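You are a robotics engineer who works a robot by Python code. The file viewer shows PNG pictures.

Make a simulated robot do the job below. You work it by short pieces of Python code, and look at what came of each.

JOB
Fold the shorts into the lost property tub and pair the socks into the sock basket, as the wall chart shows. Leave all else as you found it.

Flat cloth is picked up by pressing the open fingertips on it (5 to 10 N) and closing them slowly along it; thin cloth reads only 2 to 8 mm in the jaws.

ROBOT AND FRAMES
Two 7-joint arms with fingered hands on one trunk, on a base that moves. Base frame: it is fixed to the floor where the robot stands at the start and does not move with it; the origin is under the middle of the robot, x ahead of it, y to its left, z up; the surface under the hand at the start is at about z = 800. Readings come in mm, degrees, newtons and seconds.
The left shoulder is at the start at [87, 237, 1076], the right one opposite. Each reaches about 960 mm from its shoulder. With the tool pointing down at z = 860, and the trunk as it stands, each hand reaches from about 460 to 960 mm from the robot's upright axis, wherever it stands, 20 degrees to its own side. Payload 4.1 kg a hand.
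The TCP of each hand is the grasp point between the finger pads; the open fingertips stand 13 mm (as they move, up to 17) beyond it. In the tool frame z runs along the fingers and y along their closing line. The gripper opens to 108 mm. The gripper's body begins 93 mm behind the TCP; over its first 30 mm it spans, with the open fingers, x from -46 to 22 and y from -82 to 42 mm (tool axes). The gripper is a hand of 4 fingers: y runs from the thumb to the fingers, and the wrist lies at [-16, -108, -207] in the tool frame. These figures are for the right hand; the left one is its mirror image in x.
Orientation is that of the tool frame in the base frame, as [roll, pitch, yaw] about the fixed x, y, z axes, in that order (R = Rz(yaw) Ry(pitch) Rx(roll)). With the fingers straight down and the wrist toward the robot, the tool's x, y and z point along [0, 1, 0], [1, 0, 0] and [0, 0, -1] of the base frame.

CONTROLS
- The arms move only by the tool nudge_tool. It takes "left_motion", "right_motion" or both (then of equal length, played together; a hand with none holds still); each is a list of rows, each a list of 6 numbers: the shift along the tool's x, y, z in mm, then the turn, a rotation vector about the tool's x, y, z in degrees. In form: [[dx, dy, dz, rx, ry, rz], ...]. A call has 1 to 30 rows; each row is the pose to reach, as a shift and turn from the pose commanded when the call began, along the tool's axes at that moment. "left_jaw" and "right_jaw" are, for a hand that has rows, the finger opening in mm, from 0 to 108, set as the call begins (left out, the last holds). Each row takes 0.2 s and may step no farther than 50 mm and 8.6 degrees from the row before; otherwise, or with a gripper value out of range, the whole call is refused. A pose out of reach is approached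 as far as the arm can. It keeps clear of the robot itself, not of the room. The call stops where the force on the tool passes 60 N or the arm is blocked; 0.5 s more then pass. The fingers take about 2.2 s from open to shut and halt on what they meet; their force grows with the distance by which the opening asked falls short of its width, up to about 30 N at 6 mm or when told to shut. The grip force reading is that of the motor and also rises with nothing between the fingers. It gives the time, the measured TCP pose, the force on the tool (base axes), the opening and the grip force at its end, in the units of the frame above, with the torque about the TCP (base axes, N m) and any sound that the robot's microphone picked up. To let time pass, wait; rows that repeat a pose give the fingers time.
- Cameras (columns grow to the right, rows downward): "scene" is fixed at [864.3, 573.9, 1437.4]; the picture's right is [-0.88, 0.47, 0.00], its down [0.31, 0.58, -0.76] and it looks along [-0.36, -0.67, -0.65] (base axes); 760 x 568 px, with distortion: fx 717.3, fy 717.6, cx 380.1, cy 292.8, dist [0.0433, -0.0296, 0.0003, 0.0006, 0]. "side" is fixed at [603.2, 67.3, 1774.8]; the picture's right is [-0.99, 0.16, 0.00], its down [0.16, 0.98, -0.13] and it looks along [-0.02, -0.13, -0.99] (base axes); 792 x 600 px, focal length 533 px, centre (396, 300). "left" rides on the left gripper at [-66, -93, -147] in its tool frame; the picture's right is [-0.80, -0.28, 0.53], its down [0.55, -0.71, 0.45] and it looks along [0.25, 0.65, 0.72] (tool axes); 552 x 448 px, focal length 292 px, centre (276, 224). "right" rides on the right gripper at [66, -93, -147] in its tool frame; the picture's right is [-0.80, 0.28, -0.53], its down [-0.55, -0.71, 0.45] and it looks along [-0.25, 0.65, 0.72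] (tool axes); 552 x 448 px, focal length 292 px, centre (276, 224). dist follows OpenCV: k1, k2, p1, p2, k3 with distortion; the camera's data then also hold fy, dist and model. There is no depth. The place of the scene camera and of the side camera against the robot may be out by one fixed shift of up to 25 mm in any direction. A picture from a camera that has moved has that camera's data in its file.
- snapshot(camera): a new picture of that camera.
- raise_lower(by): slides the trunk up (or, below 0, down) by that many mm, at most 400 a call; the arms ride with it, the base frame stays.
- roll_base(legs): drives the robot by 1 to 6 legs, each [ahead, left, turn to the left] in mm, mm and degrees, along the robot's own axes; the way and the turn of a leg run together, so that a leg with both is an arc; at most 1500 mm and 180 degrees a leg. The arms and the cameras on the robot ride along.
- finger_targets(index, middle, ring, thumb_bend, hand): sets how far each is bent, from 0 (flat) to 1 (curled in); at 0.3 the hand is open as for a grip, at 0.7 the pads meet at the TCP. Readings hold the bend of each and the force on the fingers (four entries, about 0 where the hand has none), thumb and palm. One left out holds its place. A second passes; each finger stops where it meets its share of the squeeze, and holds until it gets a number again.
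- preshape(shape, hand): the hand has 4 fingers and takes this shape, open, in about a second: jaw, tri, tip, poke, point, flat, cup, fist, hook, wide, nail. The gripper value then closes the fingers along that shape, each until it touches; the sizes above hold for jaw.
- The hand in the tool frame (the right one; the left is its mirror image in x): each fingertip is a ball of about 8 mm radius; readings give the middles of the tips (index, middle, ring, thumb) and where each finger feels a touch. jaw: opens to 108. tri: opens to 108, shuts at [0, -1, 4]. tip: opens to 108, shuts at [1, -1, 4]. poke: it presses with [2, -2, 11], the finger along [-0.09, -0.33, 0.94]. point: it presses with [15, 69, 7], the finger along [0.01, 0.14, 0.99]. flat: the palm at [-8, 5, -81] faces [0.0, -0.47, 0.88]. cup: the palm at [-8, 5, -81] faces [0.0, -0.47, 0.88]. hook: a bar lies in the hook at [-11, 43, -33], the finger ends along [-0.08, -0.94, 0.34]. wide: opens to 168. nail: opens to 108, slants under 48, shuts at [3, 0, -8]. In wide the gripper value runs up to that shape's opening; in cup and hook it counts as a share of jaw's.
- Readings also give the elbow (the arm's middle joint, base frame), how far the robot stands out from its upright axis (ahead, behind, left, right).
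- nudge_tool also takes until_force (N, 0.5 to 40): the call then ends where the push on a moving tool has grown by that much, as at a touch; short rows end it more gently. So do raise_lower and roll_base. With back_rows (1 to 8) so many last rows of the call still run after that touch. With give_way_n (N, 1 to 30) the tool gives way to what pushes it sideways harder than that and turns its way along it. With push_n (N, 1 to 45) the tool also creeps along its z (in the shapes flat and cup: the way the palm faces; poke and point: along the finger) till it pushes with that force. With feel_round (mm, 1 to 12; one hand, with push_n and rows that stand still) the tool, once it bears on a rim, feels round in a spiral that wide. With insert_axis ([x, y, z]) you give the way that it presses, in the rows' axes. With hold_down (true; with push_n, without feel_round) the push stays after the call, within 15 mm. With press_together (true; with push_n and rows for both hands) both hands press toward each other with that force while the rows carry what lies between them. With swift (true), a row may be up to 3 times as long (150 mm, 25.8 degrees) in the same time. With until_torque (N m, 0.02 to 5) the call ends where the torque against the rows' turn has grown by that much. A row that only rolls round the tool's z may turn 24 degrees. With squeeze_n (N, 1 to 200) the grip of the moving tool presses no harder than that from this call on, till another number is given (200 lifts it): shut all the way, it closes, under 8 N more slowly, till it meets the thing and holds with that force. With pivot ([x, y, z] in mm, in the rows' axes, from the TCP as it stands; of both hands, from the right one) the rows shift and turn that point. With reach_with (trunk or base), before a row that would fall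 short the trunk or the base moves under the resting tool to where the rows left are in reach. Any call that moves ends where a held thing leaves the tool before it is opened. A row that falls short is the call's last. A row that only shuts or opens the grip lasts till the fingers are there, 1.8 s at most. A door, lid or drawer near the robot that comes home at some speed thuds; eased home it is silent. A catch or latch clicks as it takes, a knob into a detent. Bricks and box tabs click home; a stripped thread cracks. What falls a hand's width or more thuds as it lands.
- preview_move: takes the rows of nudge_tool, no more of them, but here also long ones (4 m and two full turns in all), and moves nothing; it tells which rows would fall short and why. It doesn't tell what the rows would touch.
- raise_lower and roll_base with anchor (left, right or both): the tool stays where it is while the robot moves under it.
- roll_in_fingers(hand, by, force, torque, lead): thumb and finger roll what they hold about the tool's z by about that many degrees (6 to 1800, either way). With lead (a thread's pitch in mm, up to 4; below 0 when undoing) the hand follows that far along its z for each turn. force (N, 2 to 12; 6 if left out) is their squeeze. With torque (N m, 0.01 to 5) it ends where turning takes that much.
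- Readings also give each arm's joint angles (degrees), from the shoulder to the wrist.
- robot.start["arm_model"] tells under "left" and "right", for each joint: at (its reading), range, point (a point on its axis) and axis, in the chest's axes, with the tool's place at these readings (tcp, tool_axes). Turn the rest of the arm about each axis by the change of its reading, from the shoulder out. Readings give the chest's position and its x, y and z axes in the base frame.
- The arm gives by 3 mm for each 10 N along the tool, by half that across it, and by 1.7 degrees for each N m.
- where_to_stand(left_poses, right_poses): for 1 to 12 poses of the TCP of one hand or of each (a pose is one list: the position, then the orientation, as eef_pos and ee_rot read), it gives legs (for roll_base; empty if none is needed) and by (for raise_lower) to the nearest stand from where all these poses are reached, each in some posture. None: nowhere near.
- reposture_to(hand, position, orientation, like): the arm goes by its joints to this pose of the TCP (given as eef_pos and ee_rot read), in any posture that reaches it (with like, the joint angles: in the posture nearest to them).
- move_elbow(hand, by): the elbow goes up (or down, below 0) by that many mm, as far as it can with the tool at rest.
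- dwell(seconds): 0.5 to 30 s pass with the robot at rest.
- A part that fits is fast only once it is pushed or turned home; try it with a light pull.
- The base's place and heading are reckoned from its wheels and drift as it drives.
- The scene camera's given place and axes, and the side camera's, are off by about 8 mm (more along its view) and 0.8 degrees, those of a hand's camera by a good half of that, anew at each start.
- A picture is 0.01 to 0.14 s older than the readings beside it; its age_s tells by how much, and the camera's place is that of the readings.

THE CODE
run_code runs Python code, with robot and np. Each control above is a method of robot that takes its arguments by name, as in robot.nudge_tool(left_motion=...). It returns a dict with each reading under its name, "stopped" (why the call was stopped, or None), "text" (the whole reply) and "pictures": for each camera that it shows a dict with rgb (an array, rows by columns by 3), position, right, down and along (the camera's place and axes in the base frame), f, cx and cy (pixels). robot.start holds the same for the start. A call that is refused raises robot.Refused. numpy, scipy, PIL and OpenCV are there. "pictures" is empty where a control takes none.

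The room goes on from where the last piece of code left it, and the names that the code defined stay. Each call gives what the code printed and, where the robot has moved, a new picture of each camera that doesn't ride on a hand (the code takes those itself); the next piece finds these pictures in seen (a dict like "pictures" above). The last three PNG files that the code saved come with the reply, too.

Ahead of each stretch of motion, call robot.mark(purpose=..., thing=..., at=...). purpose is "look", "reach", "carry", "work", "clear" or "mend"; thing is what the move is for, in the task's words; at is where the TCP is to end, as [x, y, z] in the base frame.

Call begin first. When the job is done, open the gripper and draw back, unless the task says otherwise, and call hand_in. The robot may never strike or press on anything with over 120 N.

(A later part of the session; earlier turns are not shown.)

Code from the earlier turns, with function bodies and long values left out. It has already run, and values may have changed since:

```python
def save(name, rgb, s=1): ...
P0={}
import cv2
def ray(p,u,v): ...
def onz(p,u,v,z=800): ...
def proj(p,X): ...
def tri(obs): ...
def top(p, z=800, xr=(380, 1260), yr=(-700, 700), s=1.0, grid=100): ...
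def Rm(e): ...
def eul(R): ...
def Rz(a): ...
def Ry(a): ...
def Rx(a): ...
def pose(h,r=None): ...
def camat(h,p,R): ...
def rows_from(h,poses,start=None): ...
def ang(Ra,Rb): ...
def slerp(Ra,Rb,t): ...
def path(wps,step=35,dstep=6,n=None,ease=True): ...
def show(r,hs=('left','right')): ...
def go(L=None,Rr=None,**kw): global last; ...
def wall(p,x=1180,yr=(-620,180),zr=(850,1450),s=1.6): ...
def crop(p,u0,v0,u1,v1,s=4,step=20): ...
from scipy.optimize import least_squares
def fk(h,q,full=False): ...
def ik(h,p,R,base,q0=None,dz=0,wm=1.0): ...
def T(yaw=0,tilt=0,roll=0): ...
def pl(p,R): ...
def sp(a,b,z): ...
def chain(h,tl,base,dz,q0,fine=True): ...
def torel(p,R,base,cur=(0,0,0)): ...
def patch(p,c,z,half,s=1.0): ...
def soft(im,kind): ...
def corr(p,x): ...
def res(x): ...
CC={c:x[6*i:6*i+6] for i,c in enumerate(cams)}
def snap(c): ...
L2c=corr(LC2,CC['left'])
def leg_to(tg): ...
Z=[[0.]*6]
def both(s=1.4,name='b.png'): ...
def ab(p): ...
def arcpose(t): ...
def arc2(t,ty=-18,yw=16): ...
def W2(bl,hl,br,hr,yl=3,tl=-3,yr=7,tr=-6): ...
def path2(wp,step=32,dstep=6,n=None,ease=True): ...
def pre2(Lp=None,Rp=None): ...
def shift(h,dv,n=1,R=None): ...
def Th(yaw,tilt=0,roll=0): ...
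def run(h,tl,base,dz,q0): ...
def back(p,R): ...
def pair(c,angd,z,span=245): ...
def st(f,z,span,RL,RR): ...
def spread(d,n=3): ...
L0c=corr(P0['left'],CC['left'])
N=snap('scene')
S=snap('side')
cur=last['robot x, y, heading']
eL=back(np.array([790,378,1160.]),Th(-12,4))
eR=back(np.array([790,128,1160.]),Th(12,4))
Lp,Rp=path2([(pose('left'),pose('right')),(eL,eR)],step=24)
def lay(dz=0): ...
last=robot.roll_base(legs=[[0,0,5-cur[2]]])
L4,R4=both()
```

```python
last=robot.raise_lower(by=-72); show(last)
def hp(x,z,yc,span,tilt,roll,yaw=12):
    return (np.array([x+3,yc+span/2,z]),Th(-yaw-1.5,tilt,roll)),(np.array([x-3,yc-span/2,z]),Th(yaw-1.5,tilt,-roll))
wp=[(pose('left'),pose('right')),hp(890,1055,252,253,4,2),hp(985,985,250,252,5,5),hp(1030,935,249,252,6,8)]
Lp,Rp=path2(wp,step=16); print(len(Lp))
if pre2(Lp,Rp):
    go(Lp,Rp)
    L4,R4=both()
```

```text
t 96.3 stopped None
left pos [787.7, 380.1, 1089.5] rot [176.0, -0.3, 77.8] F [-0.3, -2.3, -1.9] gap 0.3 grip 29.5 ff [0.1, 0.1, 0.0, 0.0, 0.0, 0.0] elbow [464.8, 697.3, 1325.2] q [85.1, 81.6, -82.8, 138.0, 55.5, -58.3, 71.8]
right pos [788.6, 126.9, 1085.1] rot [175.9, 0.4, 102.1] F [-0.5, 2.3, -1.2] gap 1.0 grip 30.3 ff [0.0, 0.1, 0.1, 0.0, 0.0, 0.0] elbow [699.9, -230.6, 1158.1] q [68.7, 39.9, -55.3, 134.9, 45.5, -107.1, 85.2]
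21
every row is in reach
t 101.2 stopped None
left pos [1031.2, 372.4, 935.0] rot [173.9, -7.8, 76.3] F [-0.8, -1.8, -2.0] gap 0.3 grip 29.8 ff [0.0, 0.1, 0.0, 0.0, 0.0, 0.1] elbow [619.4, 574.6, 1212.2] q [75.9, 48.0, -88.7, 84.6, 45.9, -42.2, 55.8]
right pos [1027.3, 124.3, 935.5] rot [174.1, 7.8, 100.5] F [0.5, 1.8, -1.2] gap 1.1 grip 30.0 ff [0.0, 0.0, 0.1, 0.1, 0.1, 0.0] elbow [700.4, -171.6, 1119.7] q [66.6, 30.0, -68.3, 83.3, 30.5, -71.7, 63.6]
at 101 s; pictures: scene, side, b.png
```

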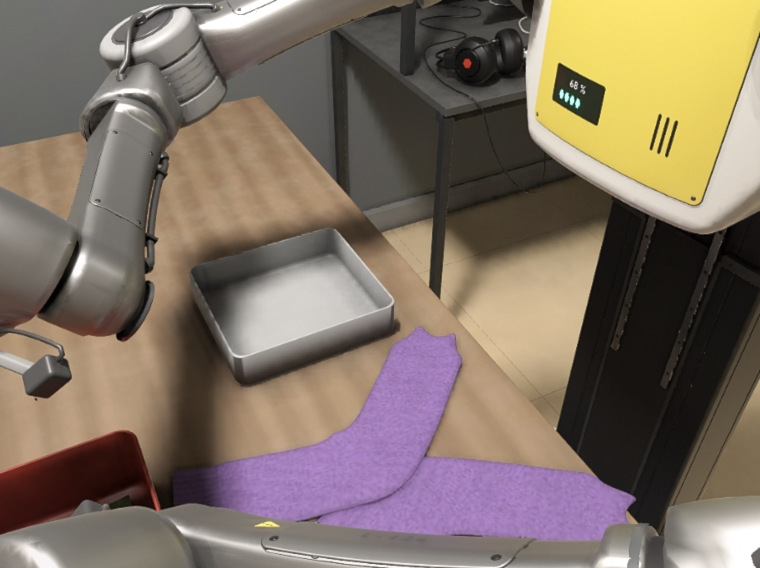

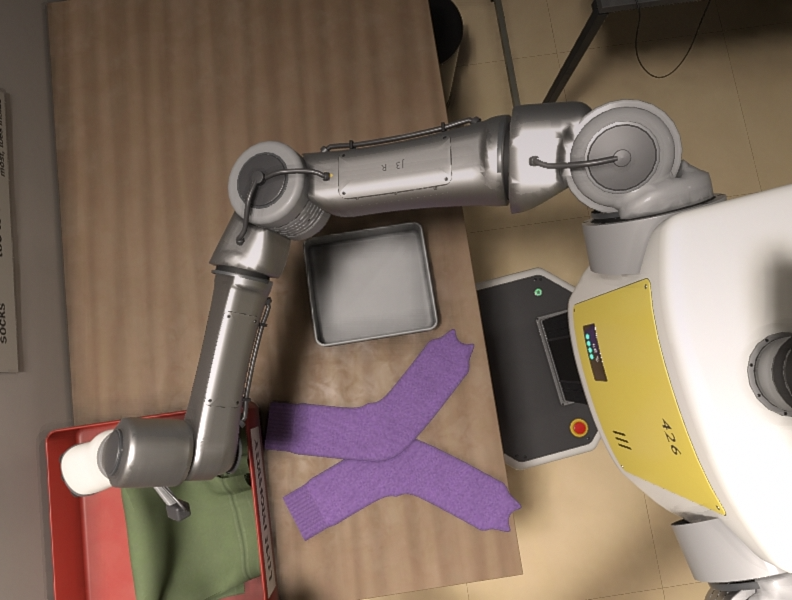

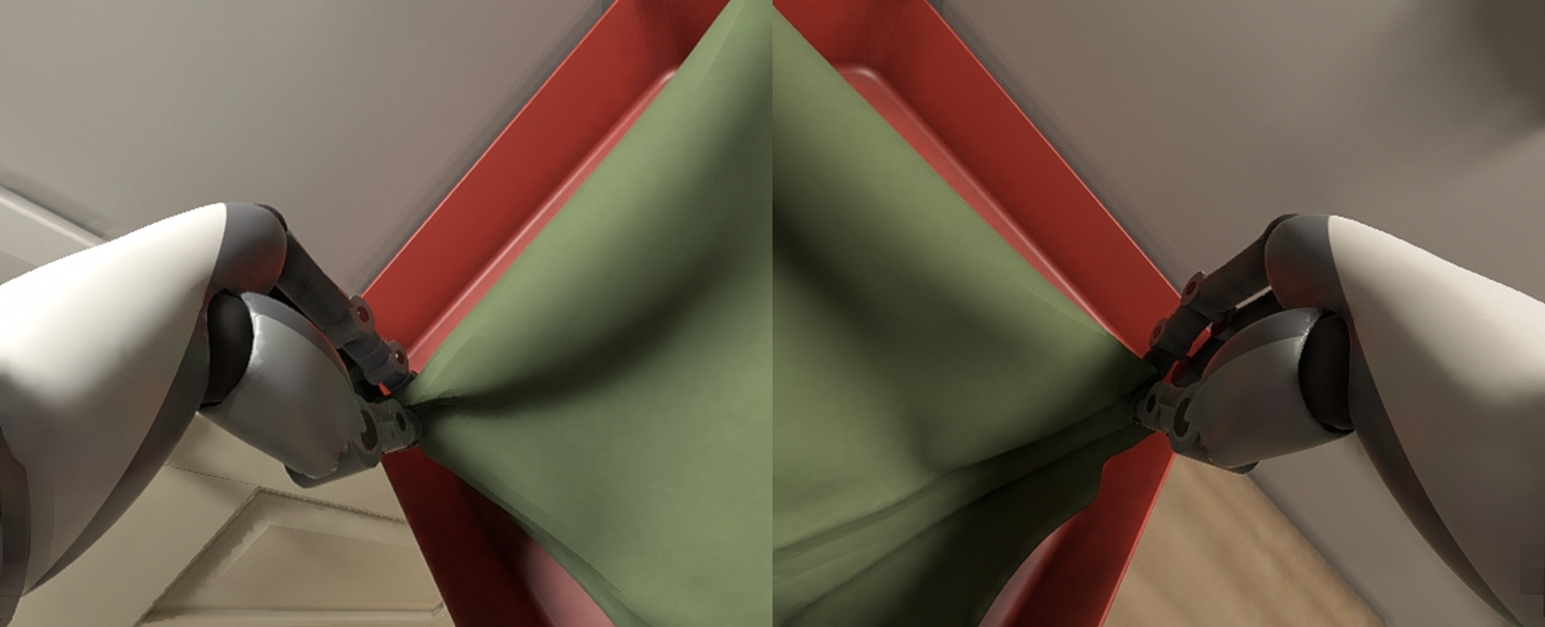

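```python
wp=[(pose('left'),pose('right')),hp(1072,890,248,251,6,10),hp(1103,846,247.5,250,6,11)]
Lp,Rp=path2(wp,step=14); print(len(Lp))
if pre2(Lp,Rp):
    go(Lp,Rp)
    L4,R4=both()
    S=snap('side'); save('a.png',top(S,z=815,xr=(820,1220),yr=(40,440),s=2.2,grid=50))
```

```text
10
every row is in reach
t 104.2 stopped None
left pos [1109.2, 374.2, 846.7] rot [174.2, -11.0, 76.6] F [-0.7, -5.0, -0.2] gap 0.3 grip 29.7 ff [0.1, 0.0, 0.1, 0.0, 0.0, 0.0] elbow [656.1, 470.5, 1143.7] q [72.8, 29.0, -91.4, 50.3, 54.0, -30.8, 41.3]
right pos [1099.9, 123.7, 847.2] rot [173.9, 10.7, 100.5] F [-0.4, 2.8, -1.1] gap 1.2 grip 30.3 ff [0.1, 0.0, 0.1, 0.0, 0.0, 0.0] elbow [695.9, -90.5, 1091.4] q [67.0, 17.2, -72.5, 51.0, 29.9, -53.4, 56.2]
at 104 s; pictures: scene, side, b.png, a.png
```

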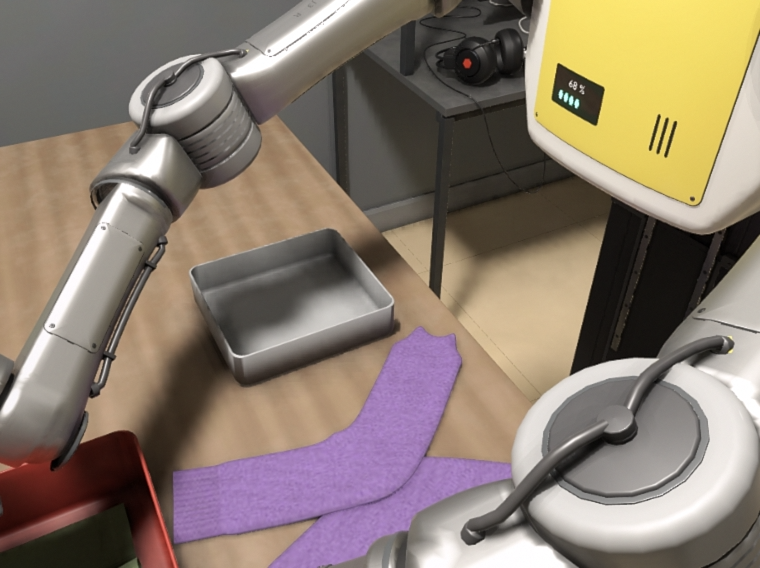

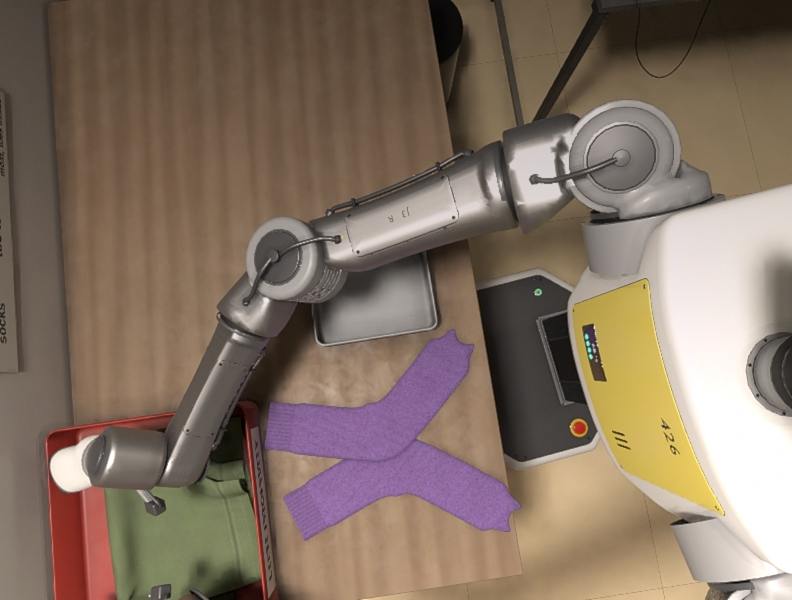

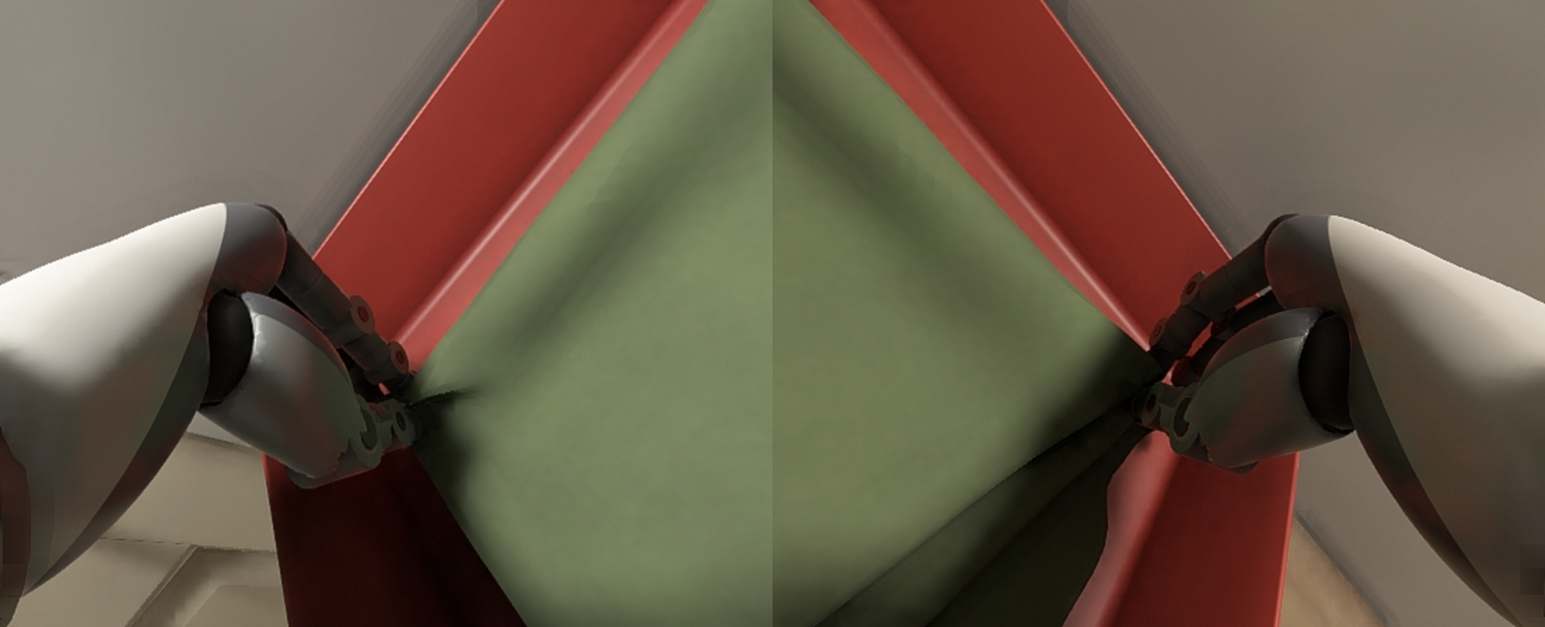

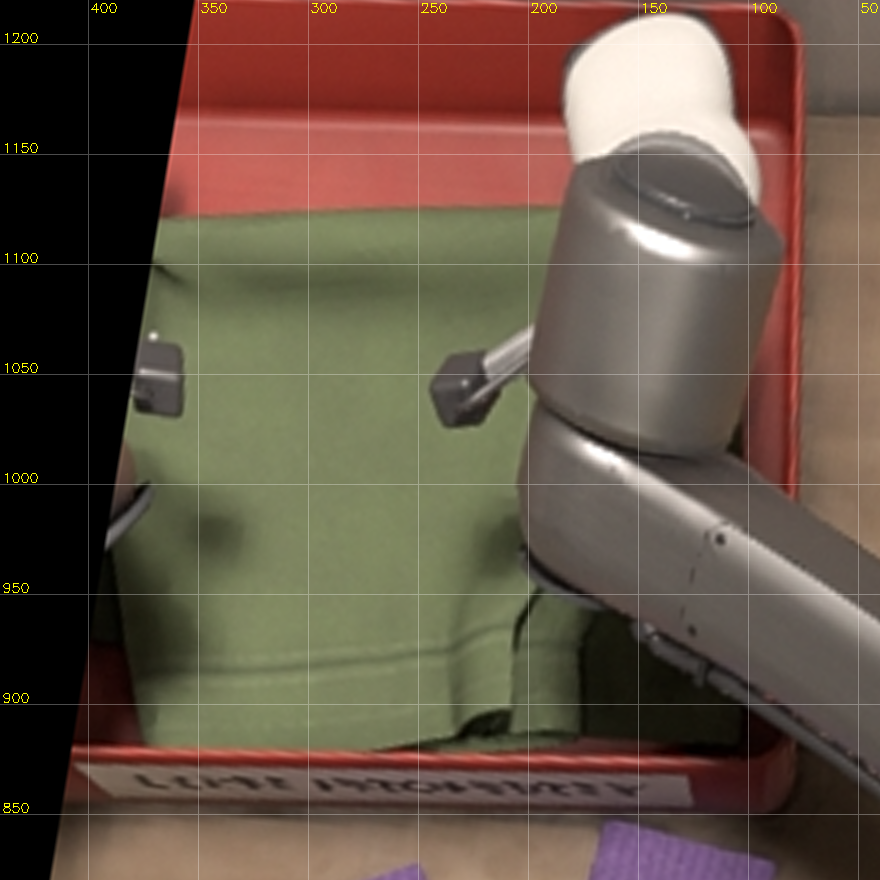

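```python
Lp,Rp=path2([(pose('left'),pose('right')),hp(1110,836,248,249,6,11)],n=2)
go(Lp,Rp)
robot.mark(purpose='clear',thing='shorts',at=[1080,130,950])
last=robot.nudge_tool(left_motion=Z*3,right_motion=Z*3,left_jaw=32,right_jaw=32); show(last)
La,Ra=both(name='a.png')
Lp,Rp=path2([(pose('left'),pose('right')),hp(1114,875,248,249,6,10),hp(1095,945,248,262,5,5)],step=25)
go(Lp,Rp)
L4,R4=both()
S=snap('side'); save('c.png',top(S,z=815,xr=(820,1220),yr=(40,440),s=2.2,grid=50))
```

```text
t 105.1 stopped None
left pos [1111.7, 371.9, 836.2] rot [174.2, -11.0, 76.6] F [-0.9, -2.7, 1.3] gap 0.3 grip 29.7 ff [0.1, 0.0, 0.0, 0.0, 0.1, 0.0] elbow [659.5, 455.2, 1135.0] q [72.4, 26.6, -91.6, 46.1, 56.0, -29.4, 38.9]
right pos [1107.7, 121.3, 834.7] rot [173.8, 11.4, 100.5] F [-1.5, 3.0, 0.6] gap 1.2 grip 29.8 ff [0.1, 0.1, 0.0, 0.0, 0.1, 0.1] elbow [692.8, -69.6, 1089.7] q [67.4, 14.5, -73.3, 44.8, 30.6, -50.3, 54.6]
t 107.2 stopped None
left pos [1111.5, 373.2, 835.2] rot [174.2, -11.1, 76.6] F [0.8, -0.9, -0.3] gap 33.0 grip 0.1 ff [0.0, 0.0, 0.0, 0.1, 0.0, 0.0] elbow [655.4, 458.3, 1134.1] q [72.2, 26.9, -91.6, 46.6, 55.1, -29.5, 39.6]
right pos [1107.3, 121.6, 836.8] rot [173.8, 11.5, 100.5] F [0.6, 0.3, -0.2] gap 34.2 grip 0.1 ff [0.0, 0.1, 0.0, 0.0, 0.1, 0.1] elbow [695.8, -75.5, 1091.5] q [67.3, 14.8, -73.3, 45.3, 30.3, -50.6, 54.9]
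t 108.8 stopped None
left pos [1097.9, 377.9, 944.0] rot [174.7, -5.0, 76.4] F [0.2, -1.0, -0.4] gap 33.0 grip 0.1 ff [0.0, 0.0, 0.0, 0.0, 0.1, 0.1] elbow [649.9, 517.5, 1217.5] q [80.0, 39.0, -89.5, 63.8, 65.3, -36.2, 38.4]
right pos [1090.7, 116.3, 943.0] rot [175.1, 5.0, 100.7] F [-0.4, -0.3, 0.6] gap 34.2 grip 0.1 ff [0.1, 0.0, 0.0, 0.0, 0.0, 0.0] elbow [710.6, -139.2, 1136.4] q [70.6, 26.0, -66.6, 66.2, 37.9, -62.1, 54.8]
at 109 s; pictures: scene, side, a.png, b.png, c.png
```

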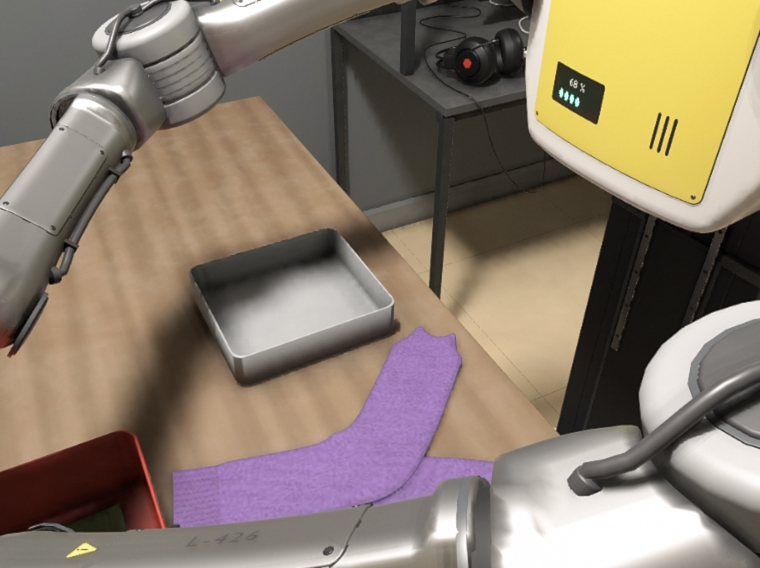

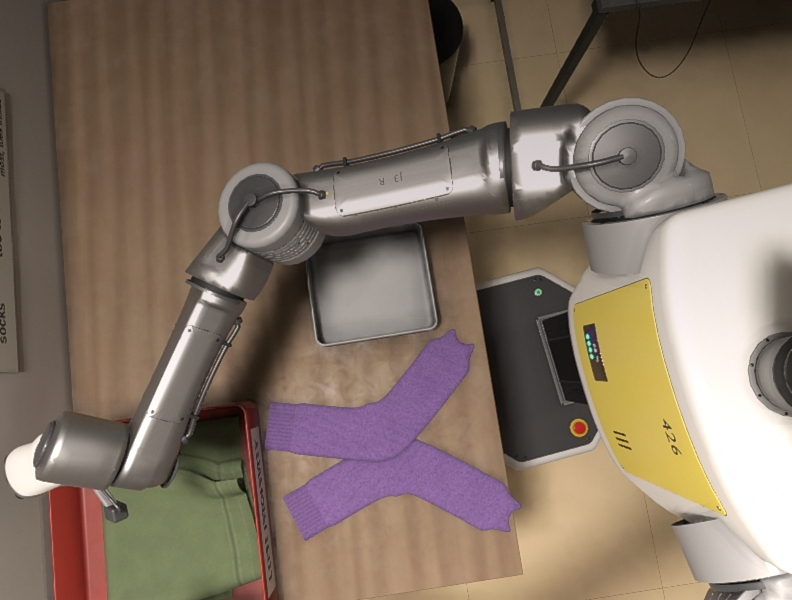

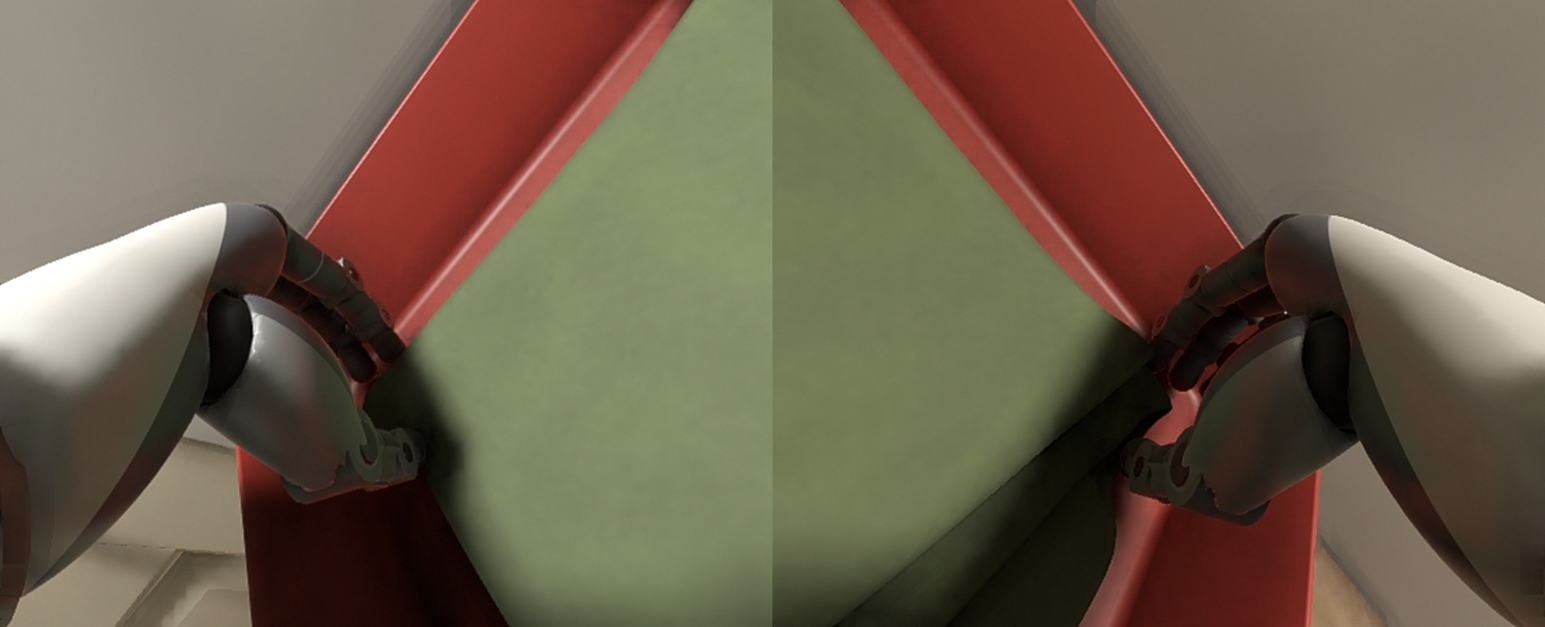

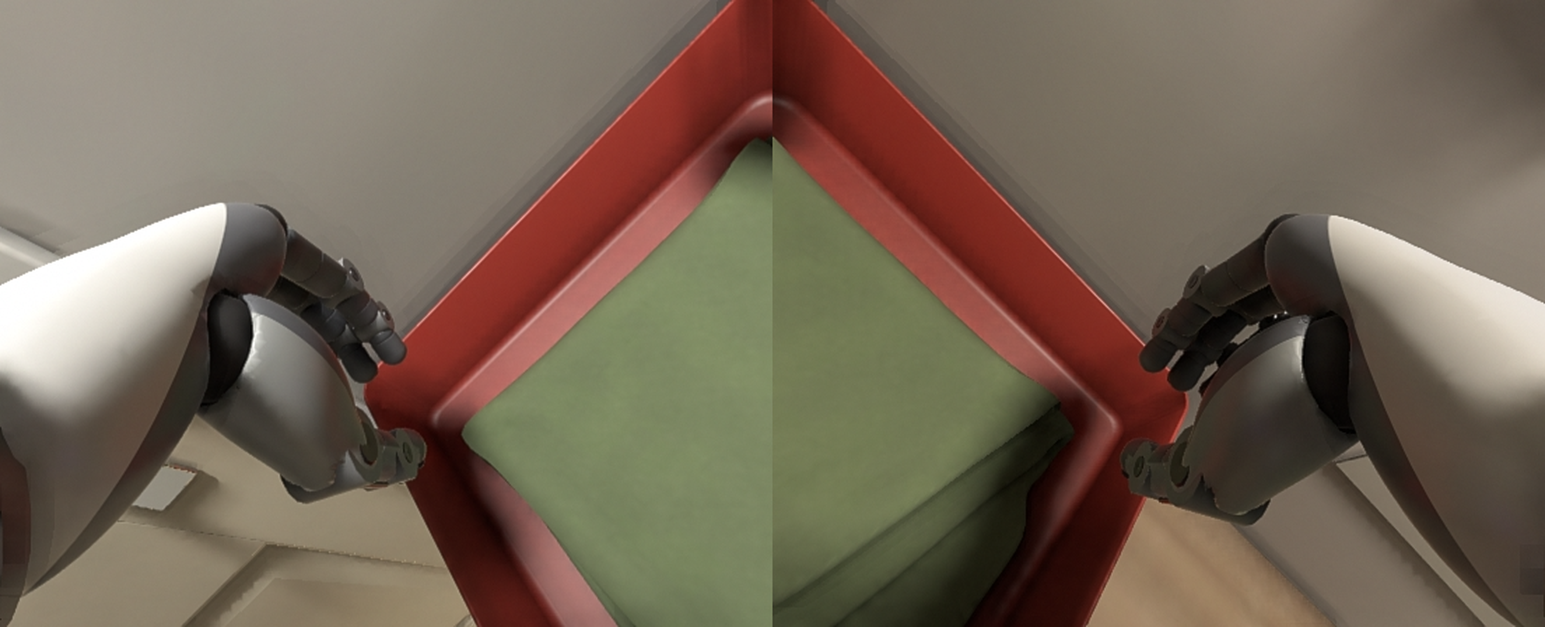

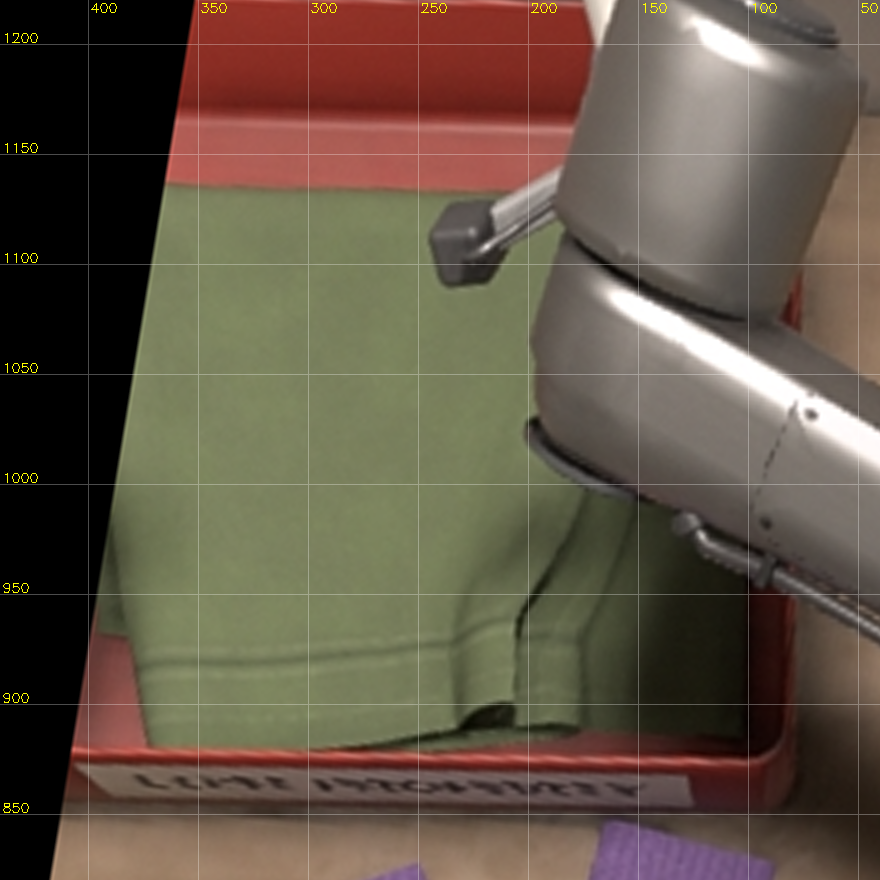

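```python
S=snap('side')
xr=(400,880); yr=(-40,420); sc=2.2
im=top(S,z=803,xr=xr,yr=yr,s=sc,grid=0).astype(float)
m=((im[...,2]-im[...,1])/(im.sum(-1)+20)>0.055).astype('uint8')
cs,_=cv2.findContours(m,cv2.RETR_EXTERNAL,cv2.CHAIN_APPROX_NONE); c=max(cs,key=len)[:,0,:]
pts=np.c_[xr[1]-c[:,1]/sc, yr[1]-c[:,0]/sc]
keep=(pts[:,0]>735)|(pts[:,0]<575)|(abs(pts[:,1]-198)>45)
A=pts[keep&(pts[:,1]<198)]; Bp=pts[keep&(pts[:,1]>198)]
from scipy.spatial import cKDTree
tr=cKDTree(Bp)
def flipmap(P,x):
    P=np.atleast_2d(P); Q=np.c_[P[:,0]-650,-(P[:,1]-200)]
    return Q@Rz(x[0])[:2,:2].T+[650+x[1],200+x[2]]
f=least_squares(lambda x: tr.query(flipmap(A,x))[0],[-4,-20,0],loss='soft_l1'); XF=f.x; print(XF,np.abs(f.fun).mean())
v=top(S,z=803,xr=xr,yr=yr,s=sc,grid=50)
for q in flipmap(A,XF)[::4]: cv2.circle(v,(int((yr[1]-q[1])*sc),int((xr[1]-q[0])*sc)),1,(0,255,0),-1)
save('a.png',v)
```

```text
[  5.56354755 -16.68617364  -1.03163607] 0.4337768883485235
at 109 s; pictures: a.png
```

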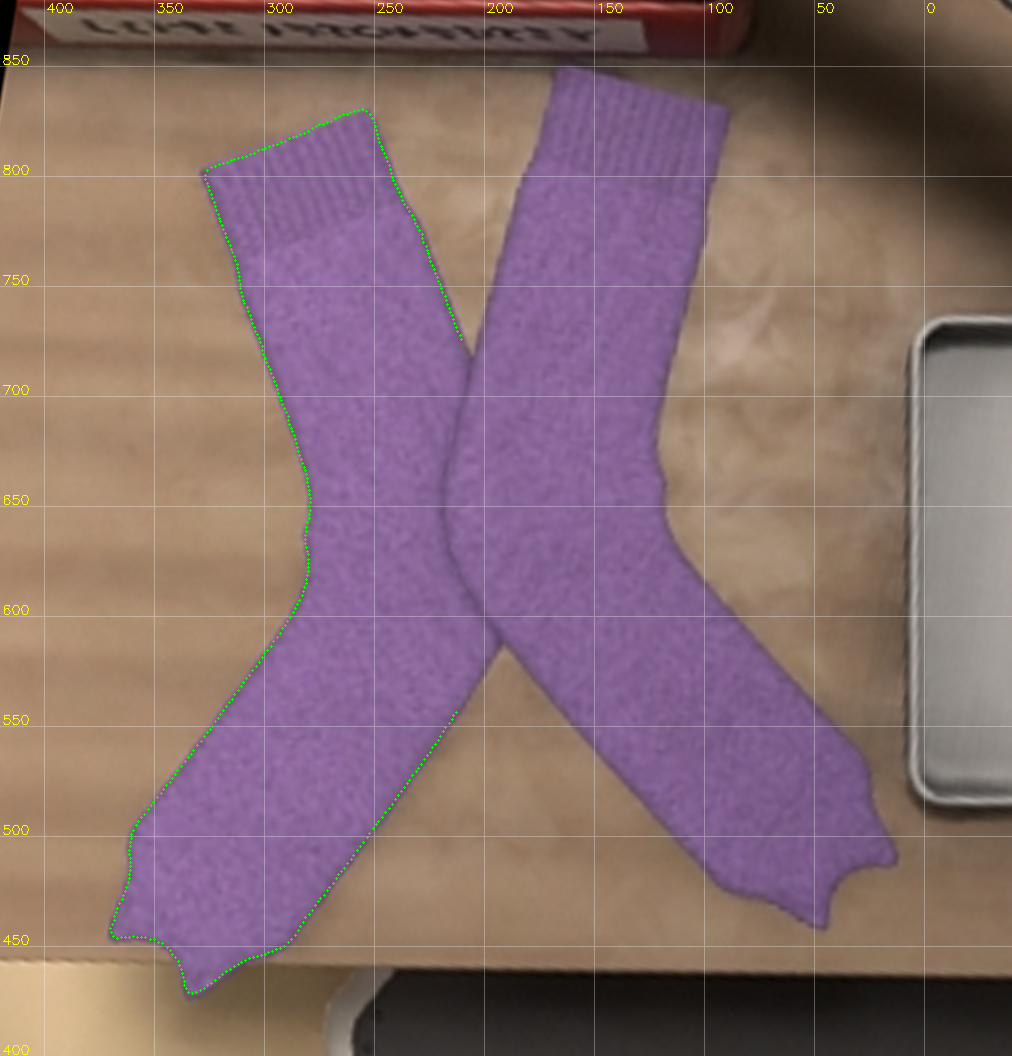

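```python
print(flipmap([[797,152],[496,79],[650,218],[795,129],[499,57]],XF).round())
TLs=[(np.array([795,129,815.]),T(-95)),(np.array([765,162,930.]),T(-90)),(np.array([775,259,828.]),T(-85))]
TRs=[(np.array([499,57,815.]),T(100)),(np.array([458,203,930.]),T(90)),(np.array([468,302,828.]),T(82))]
TT=[(np.array([612,238,818.]),T(-5)),(np.array([612,238,1050.]),T(-5)),(np.array([470,-95,1050.]),T(0)),(np.array([690,-95,900.]),T(0)),(np.array([650,-95,950.]),T(0)),(np.array([570,-95,860.]),T(0))]
for base in [(60,250,-25),(40,220,-20),(30,200,-15),(40,180,-25)]:
    print(base)
    run('left',TLs,base,148,last['left_joint angles']); q=run('right',TRs,base,148,last['right_joint angles']); run('right',TT,base,148,q)
```

```text
[[775. 261.]
 [468. 304.]
 [635. 181.]
 [771. 284.]
 [469. 327.]]
(60, 250, -25)
   left err 0.0 mg [64, 53, 47, 44, 43, 47] q0 [ 60.  48. -67.  77. 100. -48. -41.] qe [ 52.  67. -67.  97.  97. -40. -30.] elb [ 606.  486. 1117.] [ 570.  612. 1152.]
   right err 0.0 mg [37, 27, 22, 20, 21, 25, 30] q0 [ 51.  32. -61. 107.  89. -73. -51.] qe [ 50.   7. -73. 111.  54. -69.  -4.] elb [ 258. -253. 1027.] [ 312. -105.  969.]
   right err 0.0 mg [19, 18, 16, 19, 22, 24, 21, 11, 4, 1, 0, 3, 14, 29, 43, 47, 36, 29, 27] q0 [ 45.  -4. -70.  91.   7. -89.  67.] qe [ 48.  47. -66. 117.  32. -67.  58.] elb [304. -29. 941.] [ 189. -316. 1055.]
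(40, 220, -20)
   left err 0.0 mg [58, 60, 55, 52, 52, 56] q0 [ 64.  41. -68.  67. 106. -53. -50.] qe [ 57.  61. -69.  88. 104. -44. -39.] elb [ 573.  453. 1118.] [ 540.  585. 1149.]
   right err 0.0 mg [36, 27, 22, 21, 22, 27, 31] q0 [ 51.  34. -61. 108.  88. -70. -48.] qe [ 51.   8. -72. 108.  53. -67.  -2.] elb [ 275. -273. 1030.] [ 327. -113.  974.]
   right err 0.0 mg [20, 18, 15, 18, 22, 24, 23, 12, 4, 0, 0, 2, 13, 28, 40, 42, 35, 29, 26] q0 [ 46.  -3. -69.  88.   7. -89.  70.] qe [ 39.  41. -53. 118.  28. -76.  52.] elb [315. -41. 949.] [ 193. -309.  997.]
(30, 200, -15)
   left err 0.0 mg [54, 57, 57, 58, 59, 62] q0 [ 65.  32. -63.  56. 104. -59. -57.] qe [ 57.  53. -63.  80. 102. -52. -44.] elb [ 544.  421. 1106.] [ 512.  564. 1121.]
   right err 0.0 mg [34, 25, 20, 19, 21, 26, 33] q0 [ 50.  38. -62. 110.  87. -67. -44.] qe [ 51.  10. -72. 109.  52. -66.   2.] elb [ 292. -292. 1037.] [ 346. -123.  980.]
   right err 10.0 mg [21, 16, 14, 18, 22, 24, 22, 11, 2, 0, 0, 0, 10, 26, 37, 39, 32, 26, 24] q0 [ 46.  -2. -67.  88.   7. -90.  72.] qe [ 35.  42. -50. 120.  26. -79.  53.] elb [327. -48. 949.] [ 204. -320.  987.]
(40, 180, -25)
   left err 0.0 mg [58, 54, 48, 46, 47, 52] q0 [ 57.  53. -65.  76. 106. -51. -49.] qe [ 49.  71. -64.  92. 108. -43. -44.] elb [ 579.  457. 1124.] [ 534.  571. 1161.]
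   right err 0.0 mg [41, 32, 28, 27, 29, 27, 22] q0 [ 55.  24. -65. 103.  86. -70. -46.] qe [ 57.  -1. -78. 100.  56. -62.  -0.] elb [ 279. -278. 1024.] [ 332. -120. 1000.]
   right err 0.0 mg [13, 16, 20, 22, 24, 24, 24, 18, 9, 3, 1, 4, 15, 31, 45, 50, 38, 31, 29] q0 [ 56. -10. -78.  80.  15. -84.  79.] qe [ 56.  40. -75. 115.  29. -69.  68.] elb [330. -59. 993.] [ 227. -358. 1069.]
at 109 s; pictures: none, as the robot has not moved
```

```python
B4=(45,230,-23)
robot.mark(purpose='reach',thing='socks',at=[499,57,815])
last=robot.roll_base(legs=[leg_to(B4)]); show(last); print(last['robot x, y, heading'])
S5=snap('side'); L5=snap('left'); R5=snap('right')
save('c.png',top(S5,z=815,xr=(820,1220),yr=(40,440),s=2.2,grid=50))
wp=[(pose('left'),pose('right')),((np.array([870,110,945.]),T(-70,2)),(np.array([650,-70,930.]),T(45,2))),((np.array([788,140,905.]),T(-95)),(np.array([499,50,900.]),T(100)))]
Lp,Rp=path2(wp,step=36,dstep=7); print(len(Lp))
if pre2(Lp,Rp):
    go(Lp,Rp,left_jaw=32,right_jaw=32)
    L4,R4=both()
    save('a.png',np.concatenate([top(c,z=803,xr=(420,880),yr=(-40,400),s=1.7,grid=50) for c in (L4,R4)],1))
```

```text
t 111.2 stopped None
left pos [938.3, 69.2, 945.3] rot [174.8, -5.1, 49.5] F [0.5, 0.2, 0.2] gap 33.0 grip 0.0 ff [0.1, 0.0, 0.1, 0.1, 0.0, 0.0] elbow [603.3, 393.6, 1217.6] q [80.0, 39.0, -89.5, 63.8, 65.4, -36.2, 38.2]
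right pos [813.4, -161.4, 944.1] rot [175.1, 4.9, 73.7] F [1.0, -0.1, 0.4] gap 34.2 grip 0.1 ff [0.0, 0.0, 0.1, 0.1, 0.0, 0.0] elbow [357.7, -215.2, 1137.9] q [70.6, 26.0, -66.6, 66.2, 38.0, -62.1, 54.7]
[46.8, 232.3, -22.0]
19
every row is in reach
t 116.0 stopped None
left pos [786.6, 138.3, 903.9] rot [179.8, 0.1, -4.8] F [0.0, 0.8, 0.7] gap 33.0 grip 0.0 ff [0.0, 0.0, 0.0, 0.0, 0.0, 0.1] elbow [591.6, 498.1, 1200.3] q [70.6, 52.6, -74.4, 82.0, 109.5, -48.6, -40.2]
right pos [500.2, 50.3, 898.1] rot [179.9, 0.2, -170.0] F [-0.1, 0.2, -0.5] gap 34.2 grip 0.1 ff [0.0, 0.0, 0.0, 0.1, 0.0, 0.0] elbow [288.2, -297.4, 1136.8] q [64.9, 41.0, -68.5, 113.4, 99.5, -63.1, -45.1]
at 116 s; pictures: scene, side, c.png, b.png, a.png
```

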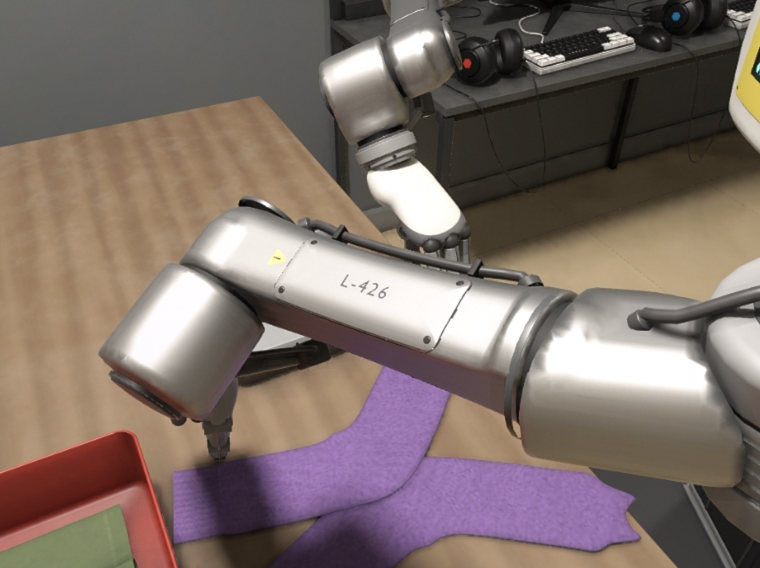

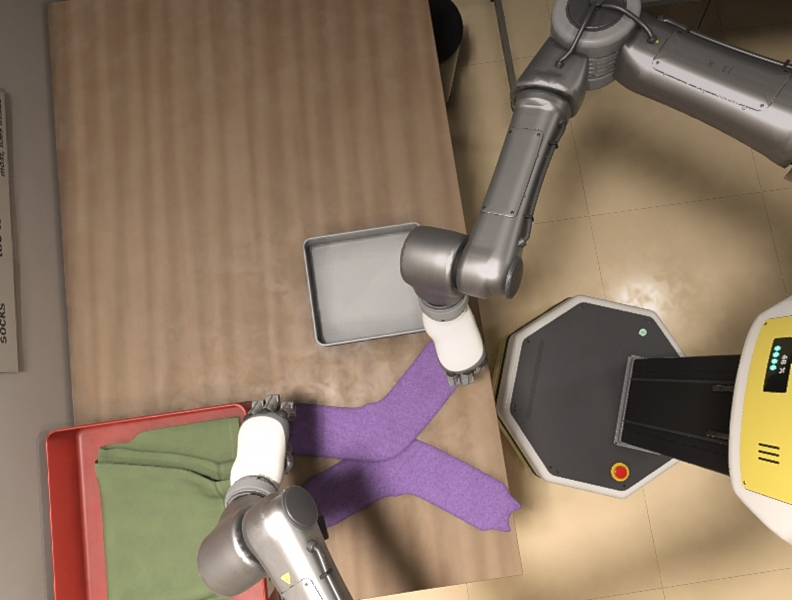

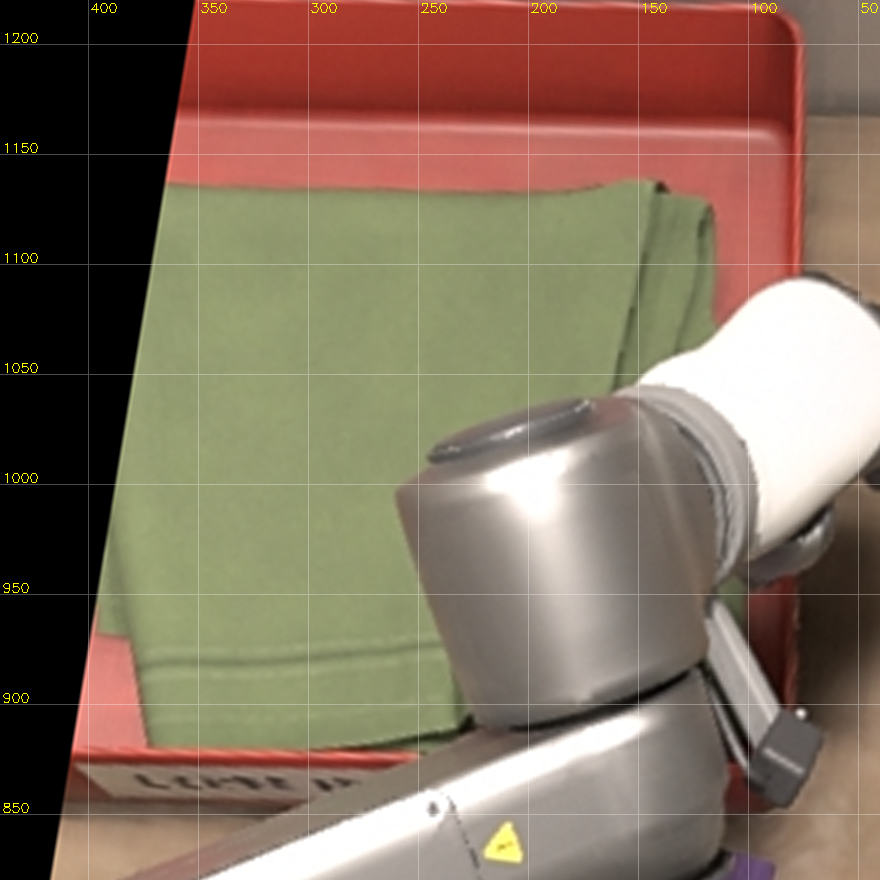

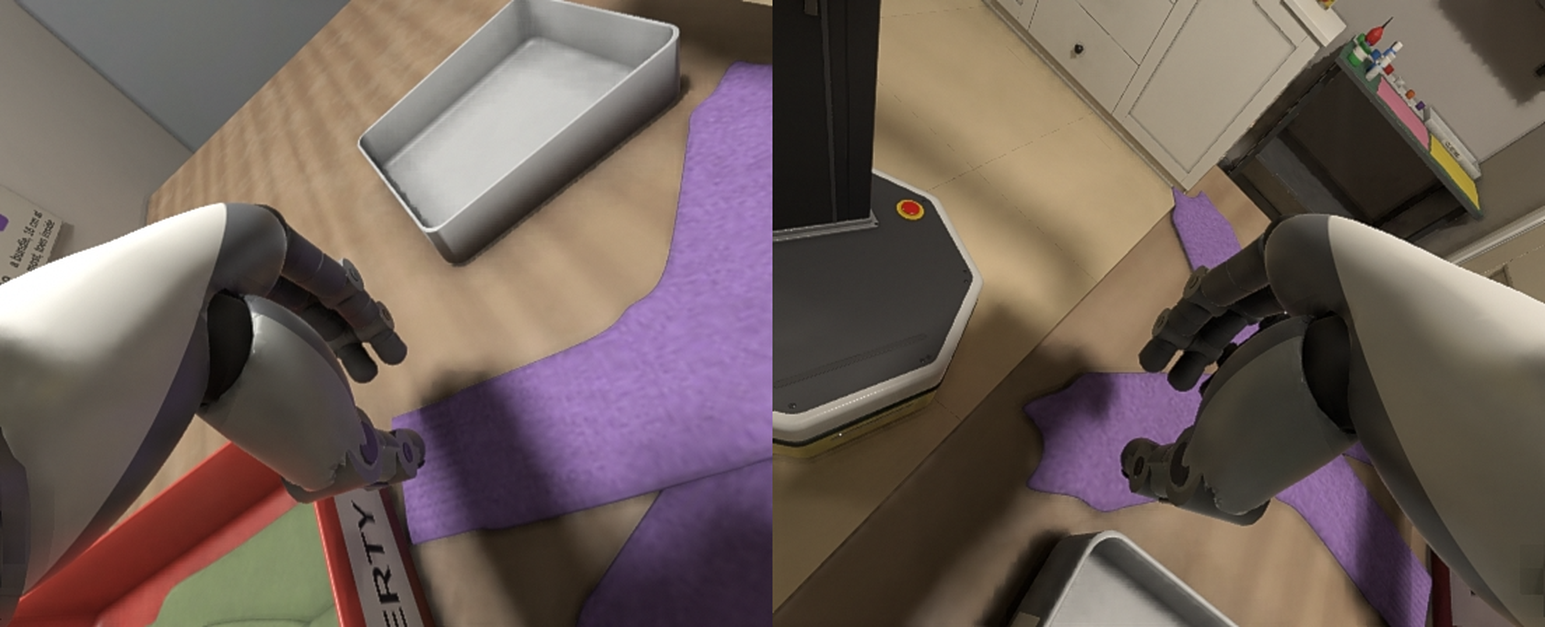

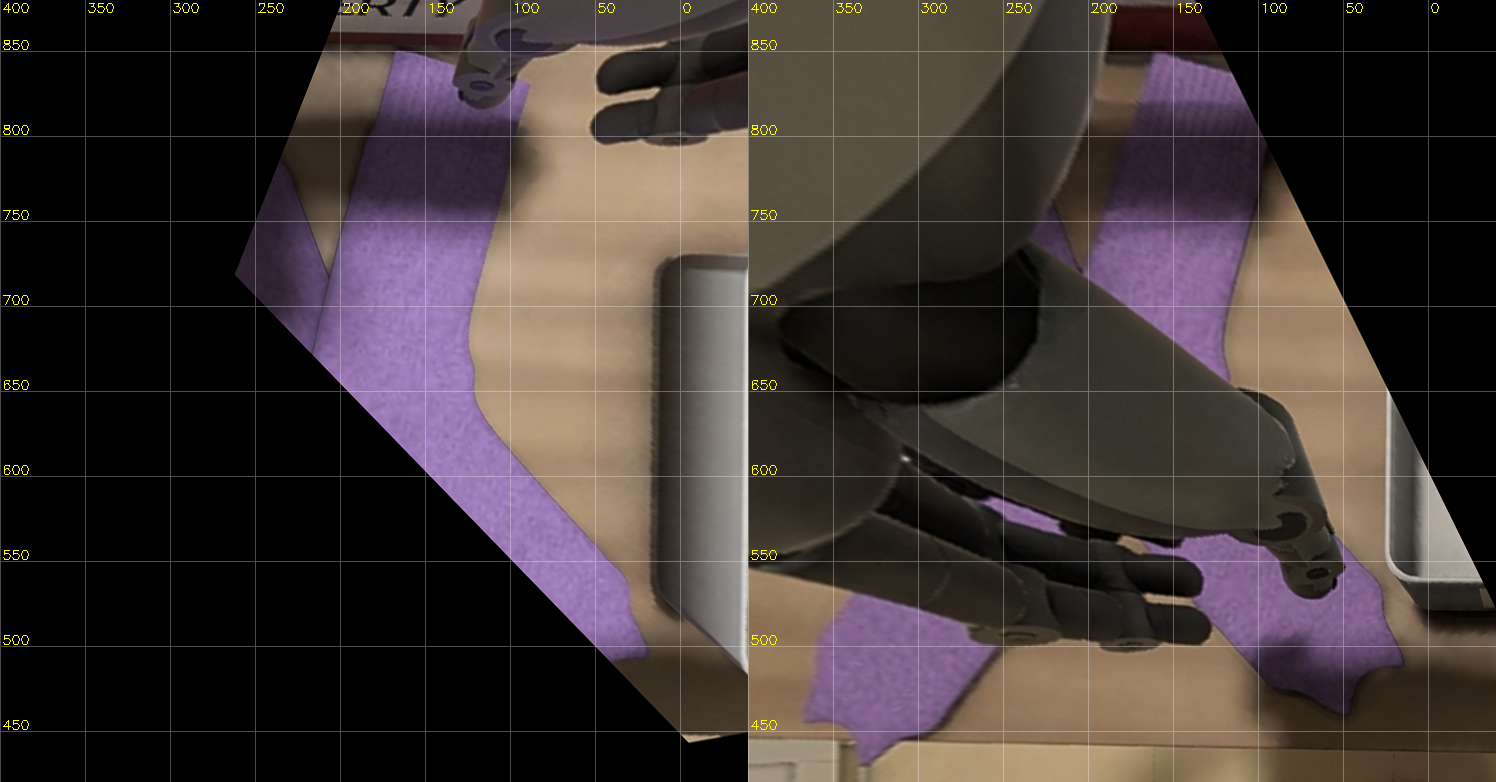

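```python
gL=(np.array([792,130,821.]),T(-95,0)); gR=(np.array([499,59,821.]),T(100,0.3))
Lp,Rp=path2([(pose('left'),pose('right')),((gL[0]+[-1,2,35],gL[1]),(gR[0]+[0,0,35],gR[1])),(gL,gR)],step=20)
go(Lp,Rp)
robot.mark(purpose='work',thing='socks',at=[499,59,815])
last=robot.nudge_tool(left_motion=Z*5,right_motion=Z*5,push_n=7); show(last); print(last['left_torque'],last['right_torque'])
La,Ra=both(name='a.png')
last=robot.nudge_tool(left_motion=Z*10,right_motion=Z*10,push_n=5,left_jaw=0,right_jaw=0); show(last); print(last['left_fingertips'],last['right_fingertips'])
L4,R4=both()
```

```text
t 117.4 stopped None
left pos [794.4, 131.2, 821.0] rot [-179.8, 0.0, -5.2] F [-0.9, -0.7, 0.1] gap 33.0 grip 0.0 ff [0.0, 0.1, 0.1, 0.0, 0.0, 0.1] elbow [589.4, 469.3, 1152.8] q [65.5, 45.3, -74.7, 72.0, 109.0, -46.5, -47.8]
right pos [496.5, 57.6, 822.4] rot [179.9, -0.3, -170.0] F [-0.2, -1.1, 0.4] gap 34.2 grip 0.1 ff [0.0, 0.0, 0.0, 0.0, 0.1, 0.0] elbow [284.8, -281.7, 1097.6] q [60.2, 37.1, -73.5, 108.1, 94.3, -59.2, -49.1]
t 118.9 stopped None
left pos [793.6, 131.8, 814.5] rot [-179.9, -0.1, -5.3] F [0.0, 0.1, 9.2] gap 32.8 grip 0.1 ff [0.0, 0.0, 0.0, 0.0, 0.0, 0.0] elbow [587.2, 464.0, 1140.3] q [64.8, 44.3, -74.2, 70.5, 108.8, -46.4, -48.9]
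right pos [497.2, 56.7, 812.6] rot [179.9, -0.2, -170.0] F [-0.3, 0.9, 4.8] gap 28.1 grip 3.3 ff [0.1, 0.0, 0.0, 0.0, 0.0, 0.0] elbow [285.0, -276.4, 1089.8] q [59.3, 36.4, -73.9, 106.8, 93.8, -58.8, -50.2]
[0.05, 0.02, 0.03] [0.05, -0.01, -0.01]
t 121.5 stopped stopped in row 6 (right hand): the held thing left the tool; the commanded pose is now the measured one
left pos [794.2, 130.7, 814.3] rot [-179.8, 0.0, -5.3] F [0.6, -1.0, 2.2] gap 0.0 grip 3.3 ff [0.0, 0.0, 0.1, 0.0, 0.0, 0.0] elbow [589.5, 466.2, 1144.8] q [64.9, 44.5, -74.3, 71.0, 108.6, -46.4, -48.4]
right pos [497.5, 56.0, 814.3] rot [179.9, -0.2, -170.0] F [0.8, -1.0, 9.8] gap 0.1 grip 0.0 ff [0.0, 0.0, 0.0, 0.0, 0.0, 0.0] elbow [285.9, -281.1, 1092.4] q [59.5, 36.6, -73.7, 107.0, 94.0, -59.0, -50.1]
[[-8.6, 1.8, 3.5], [10.2, 2.5, 5.6], [27.3, 0.1, 0.3], [-0.5, -13.0, 3.7]] [[12.9, 4.4, 4.8], [-10.2, 0.8, 4.1], [-27.5, 0.3, 1.4], [3.5, 8.0, -2.2]]
at 122 s; pictures: scene, side, a.png, b.png
```

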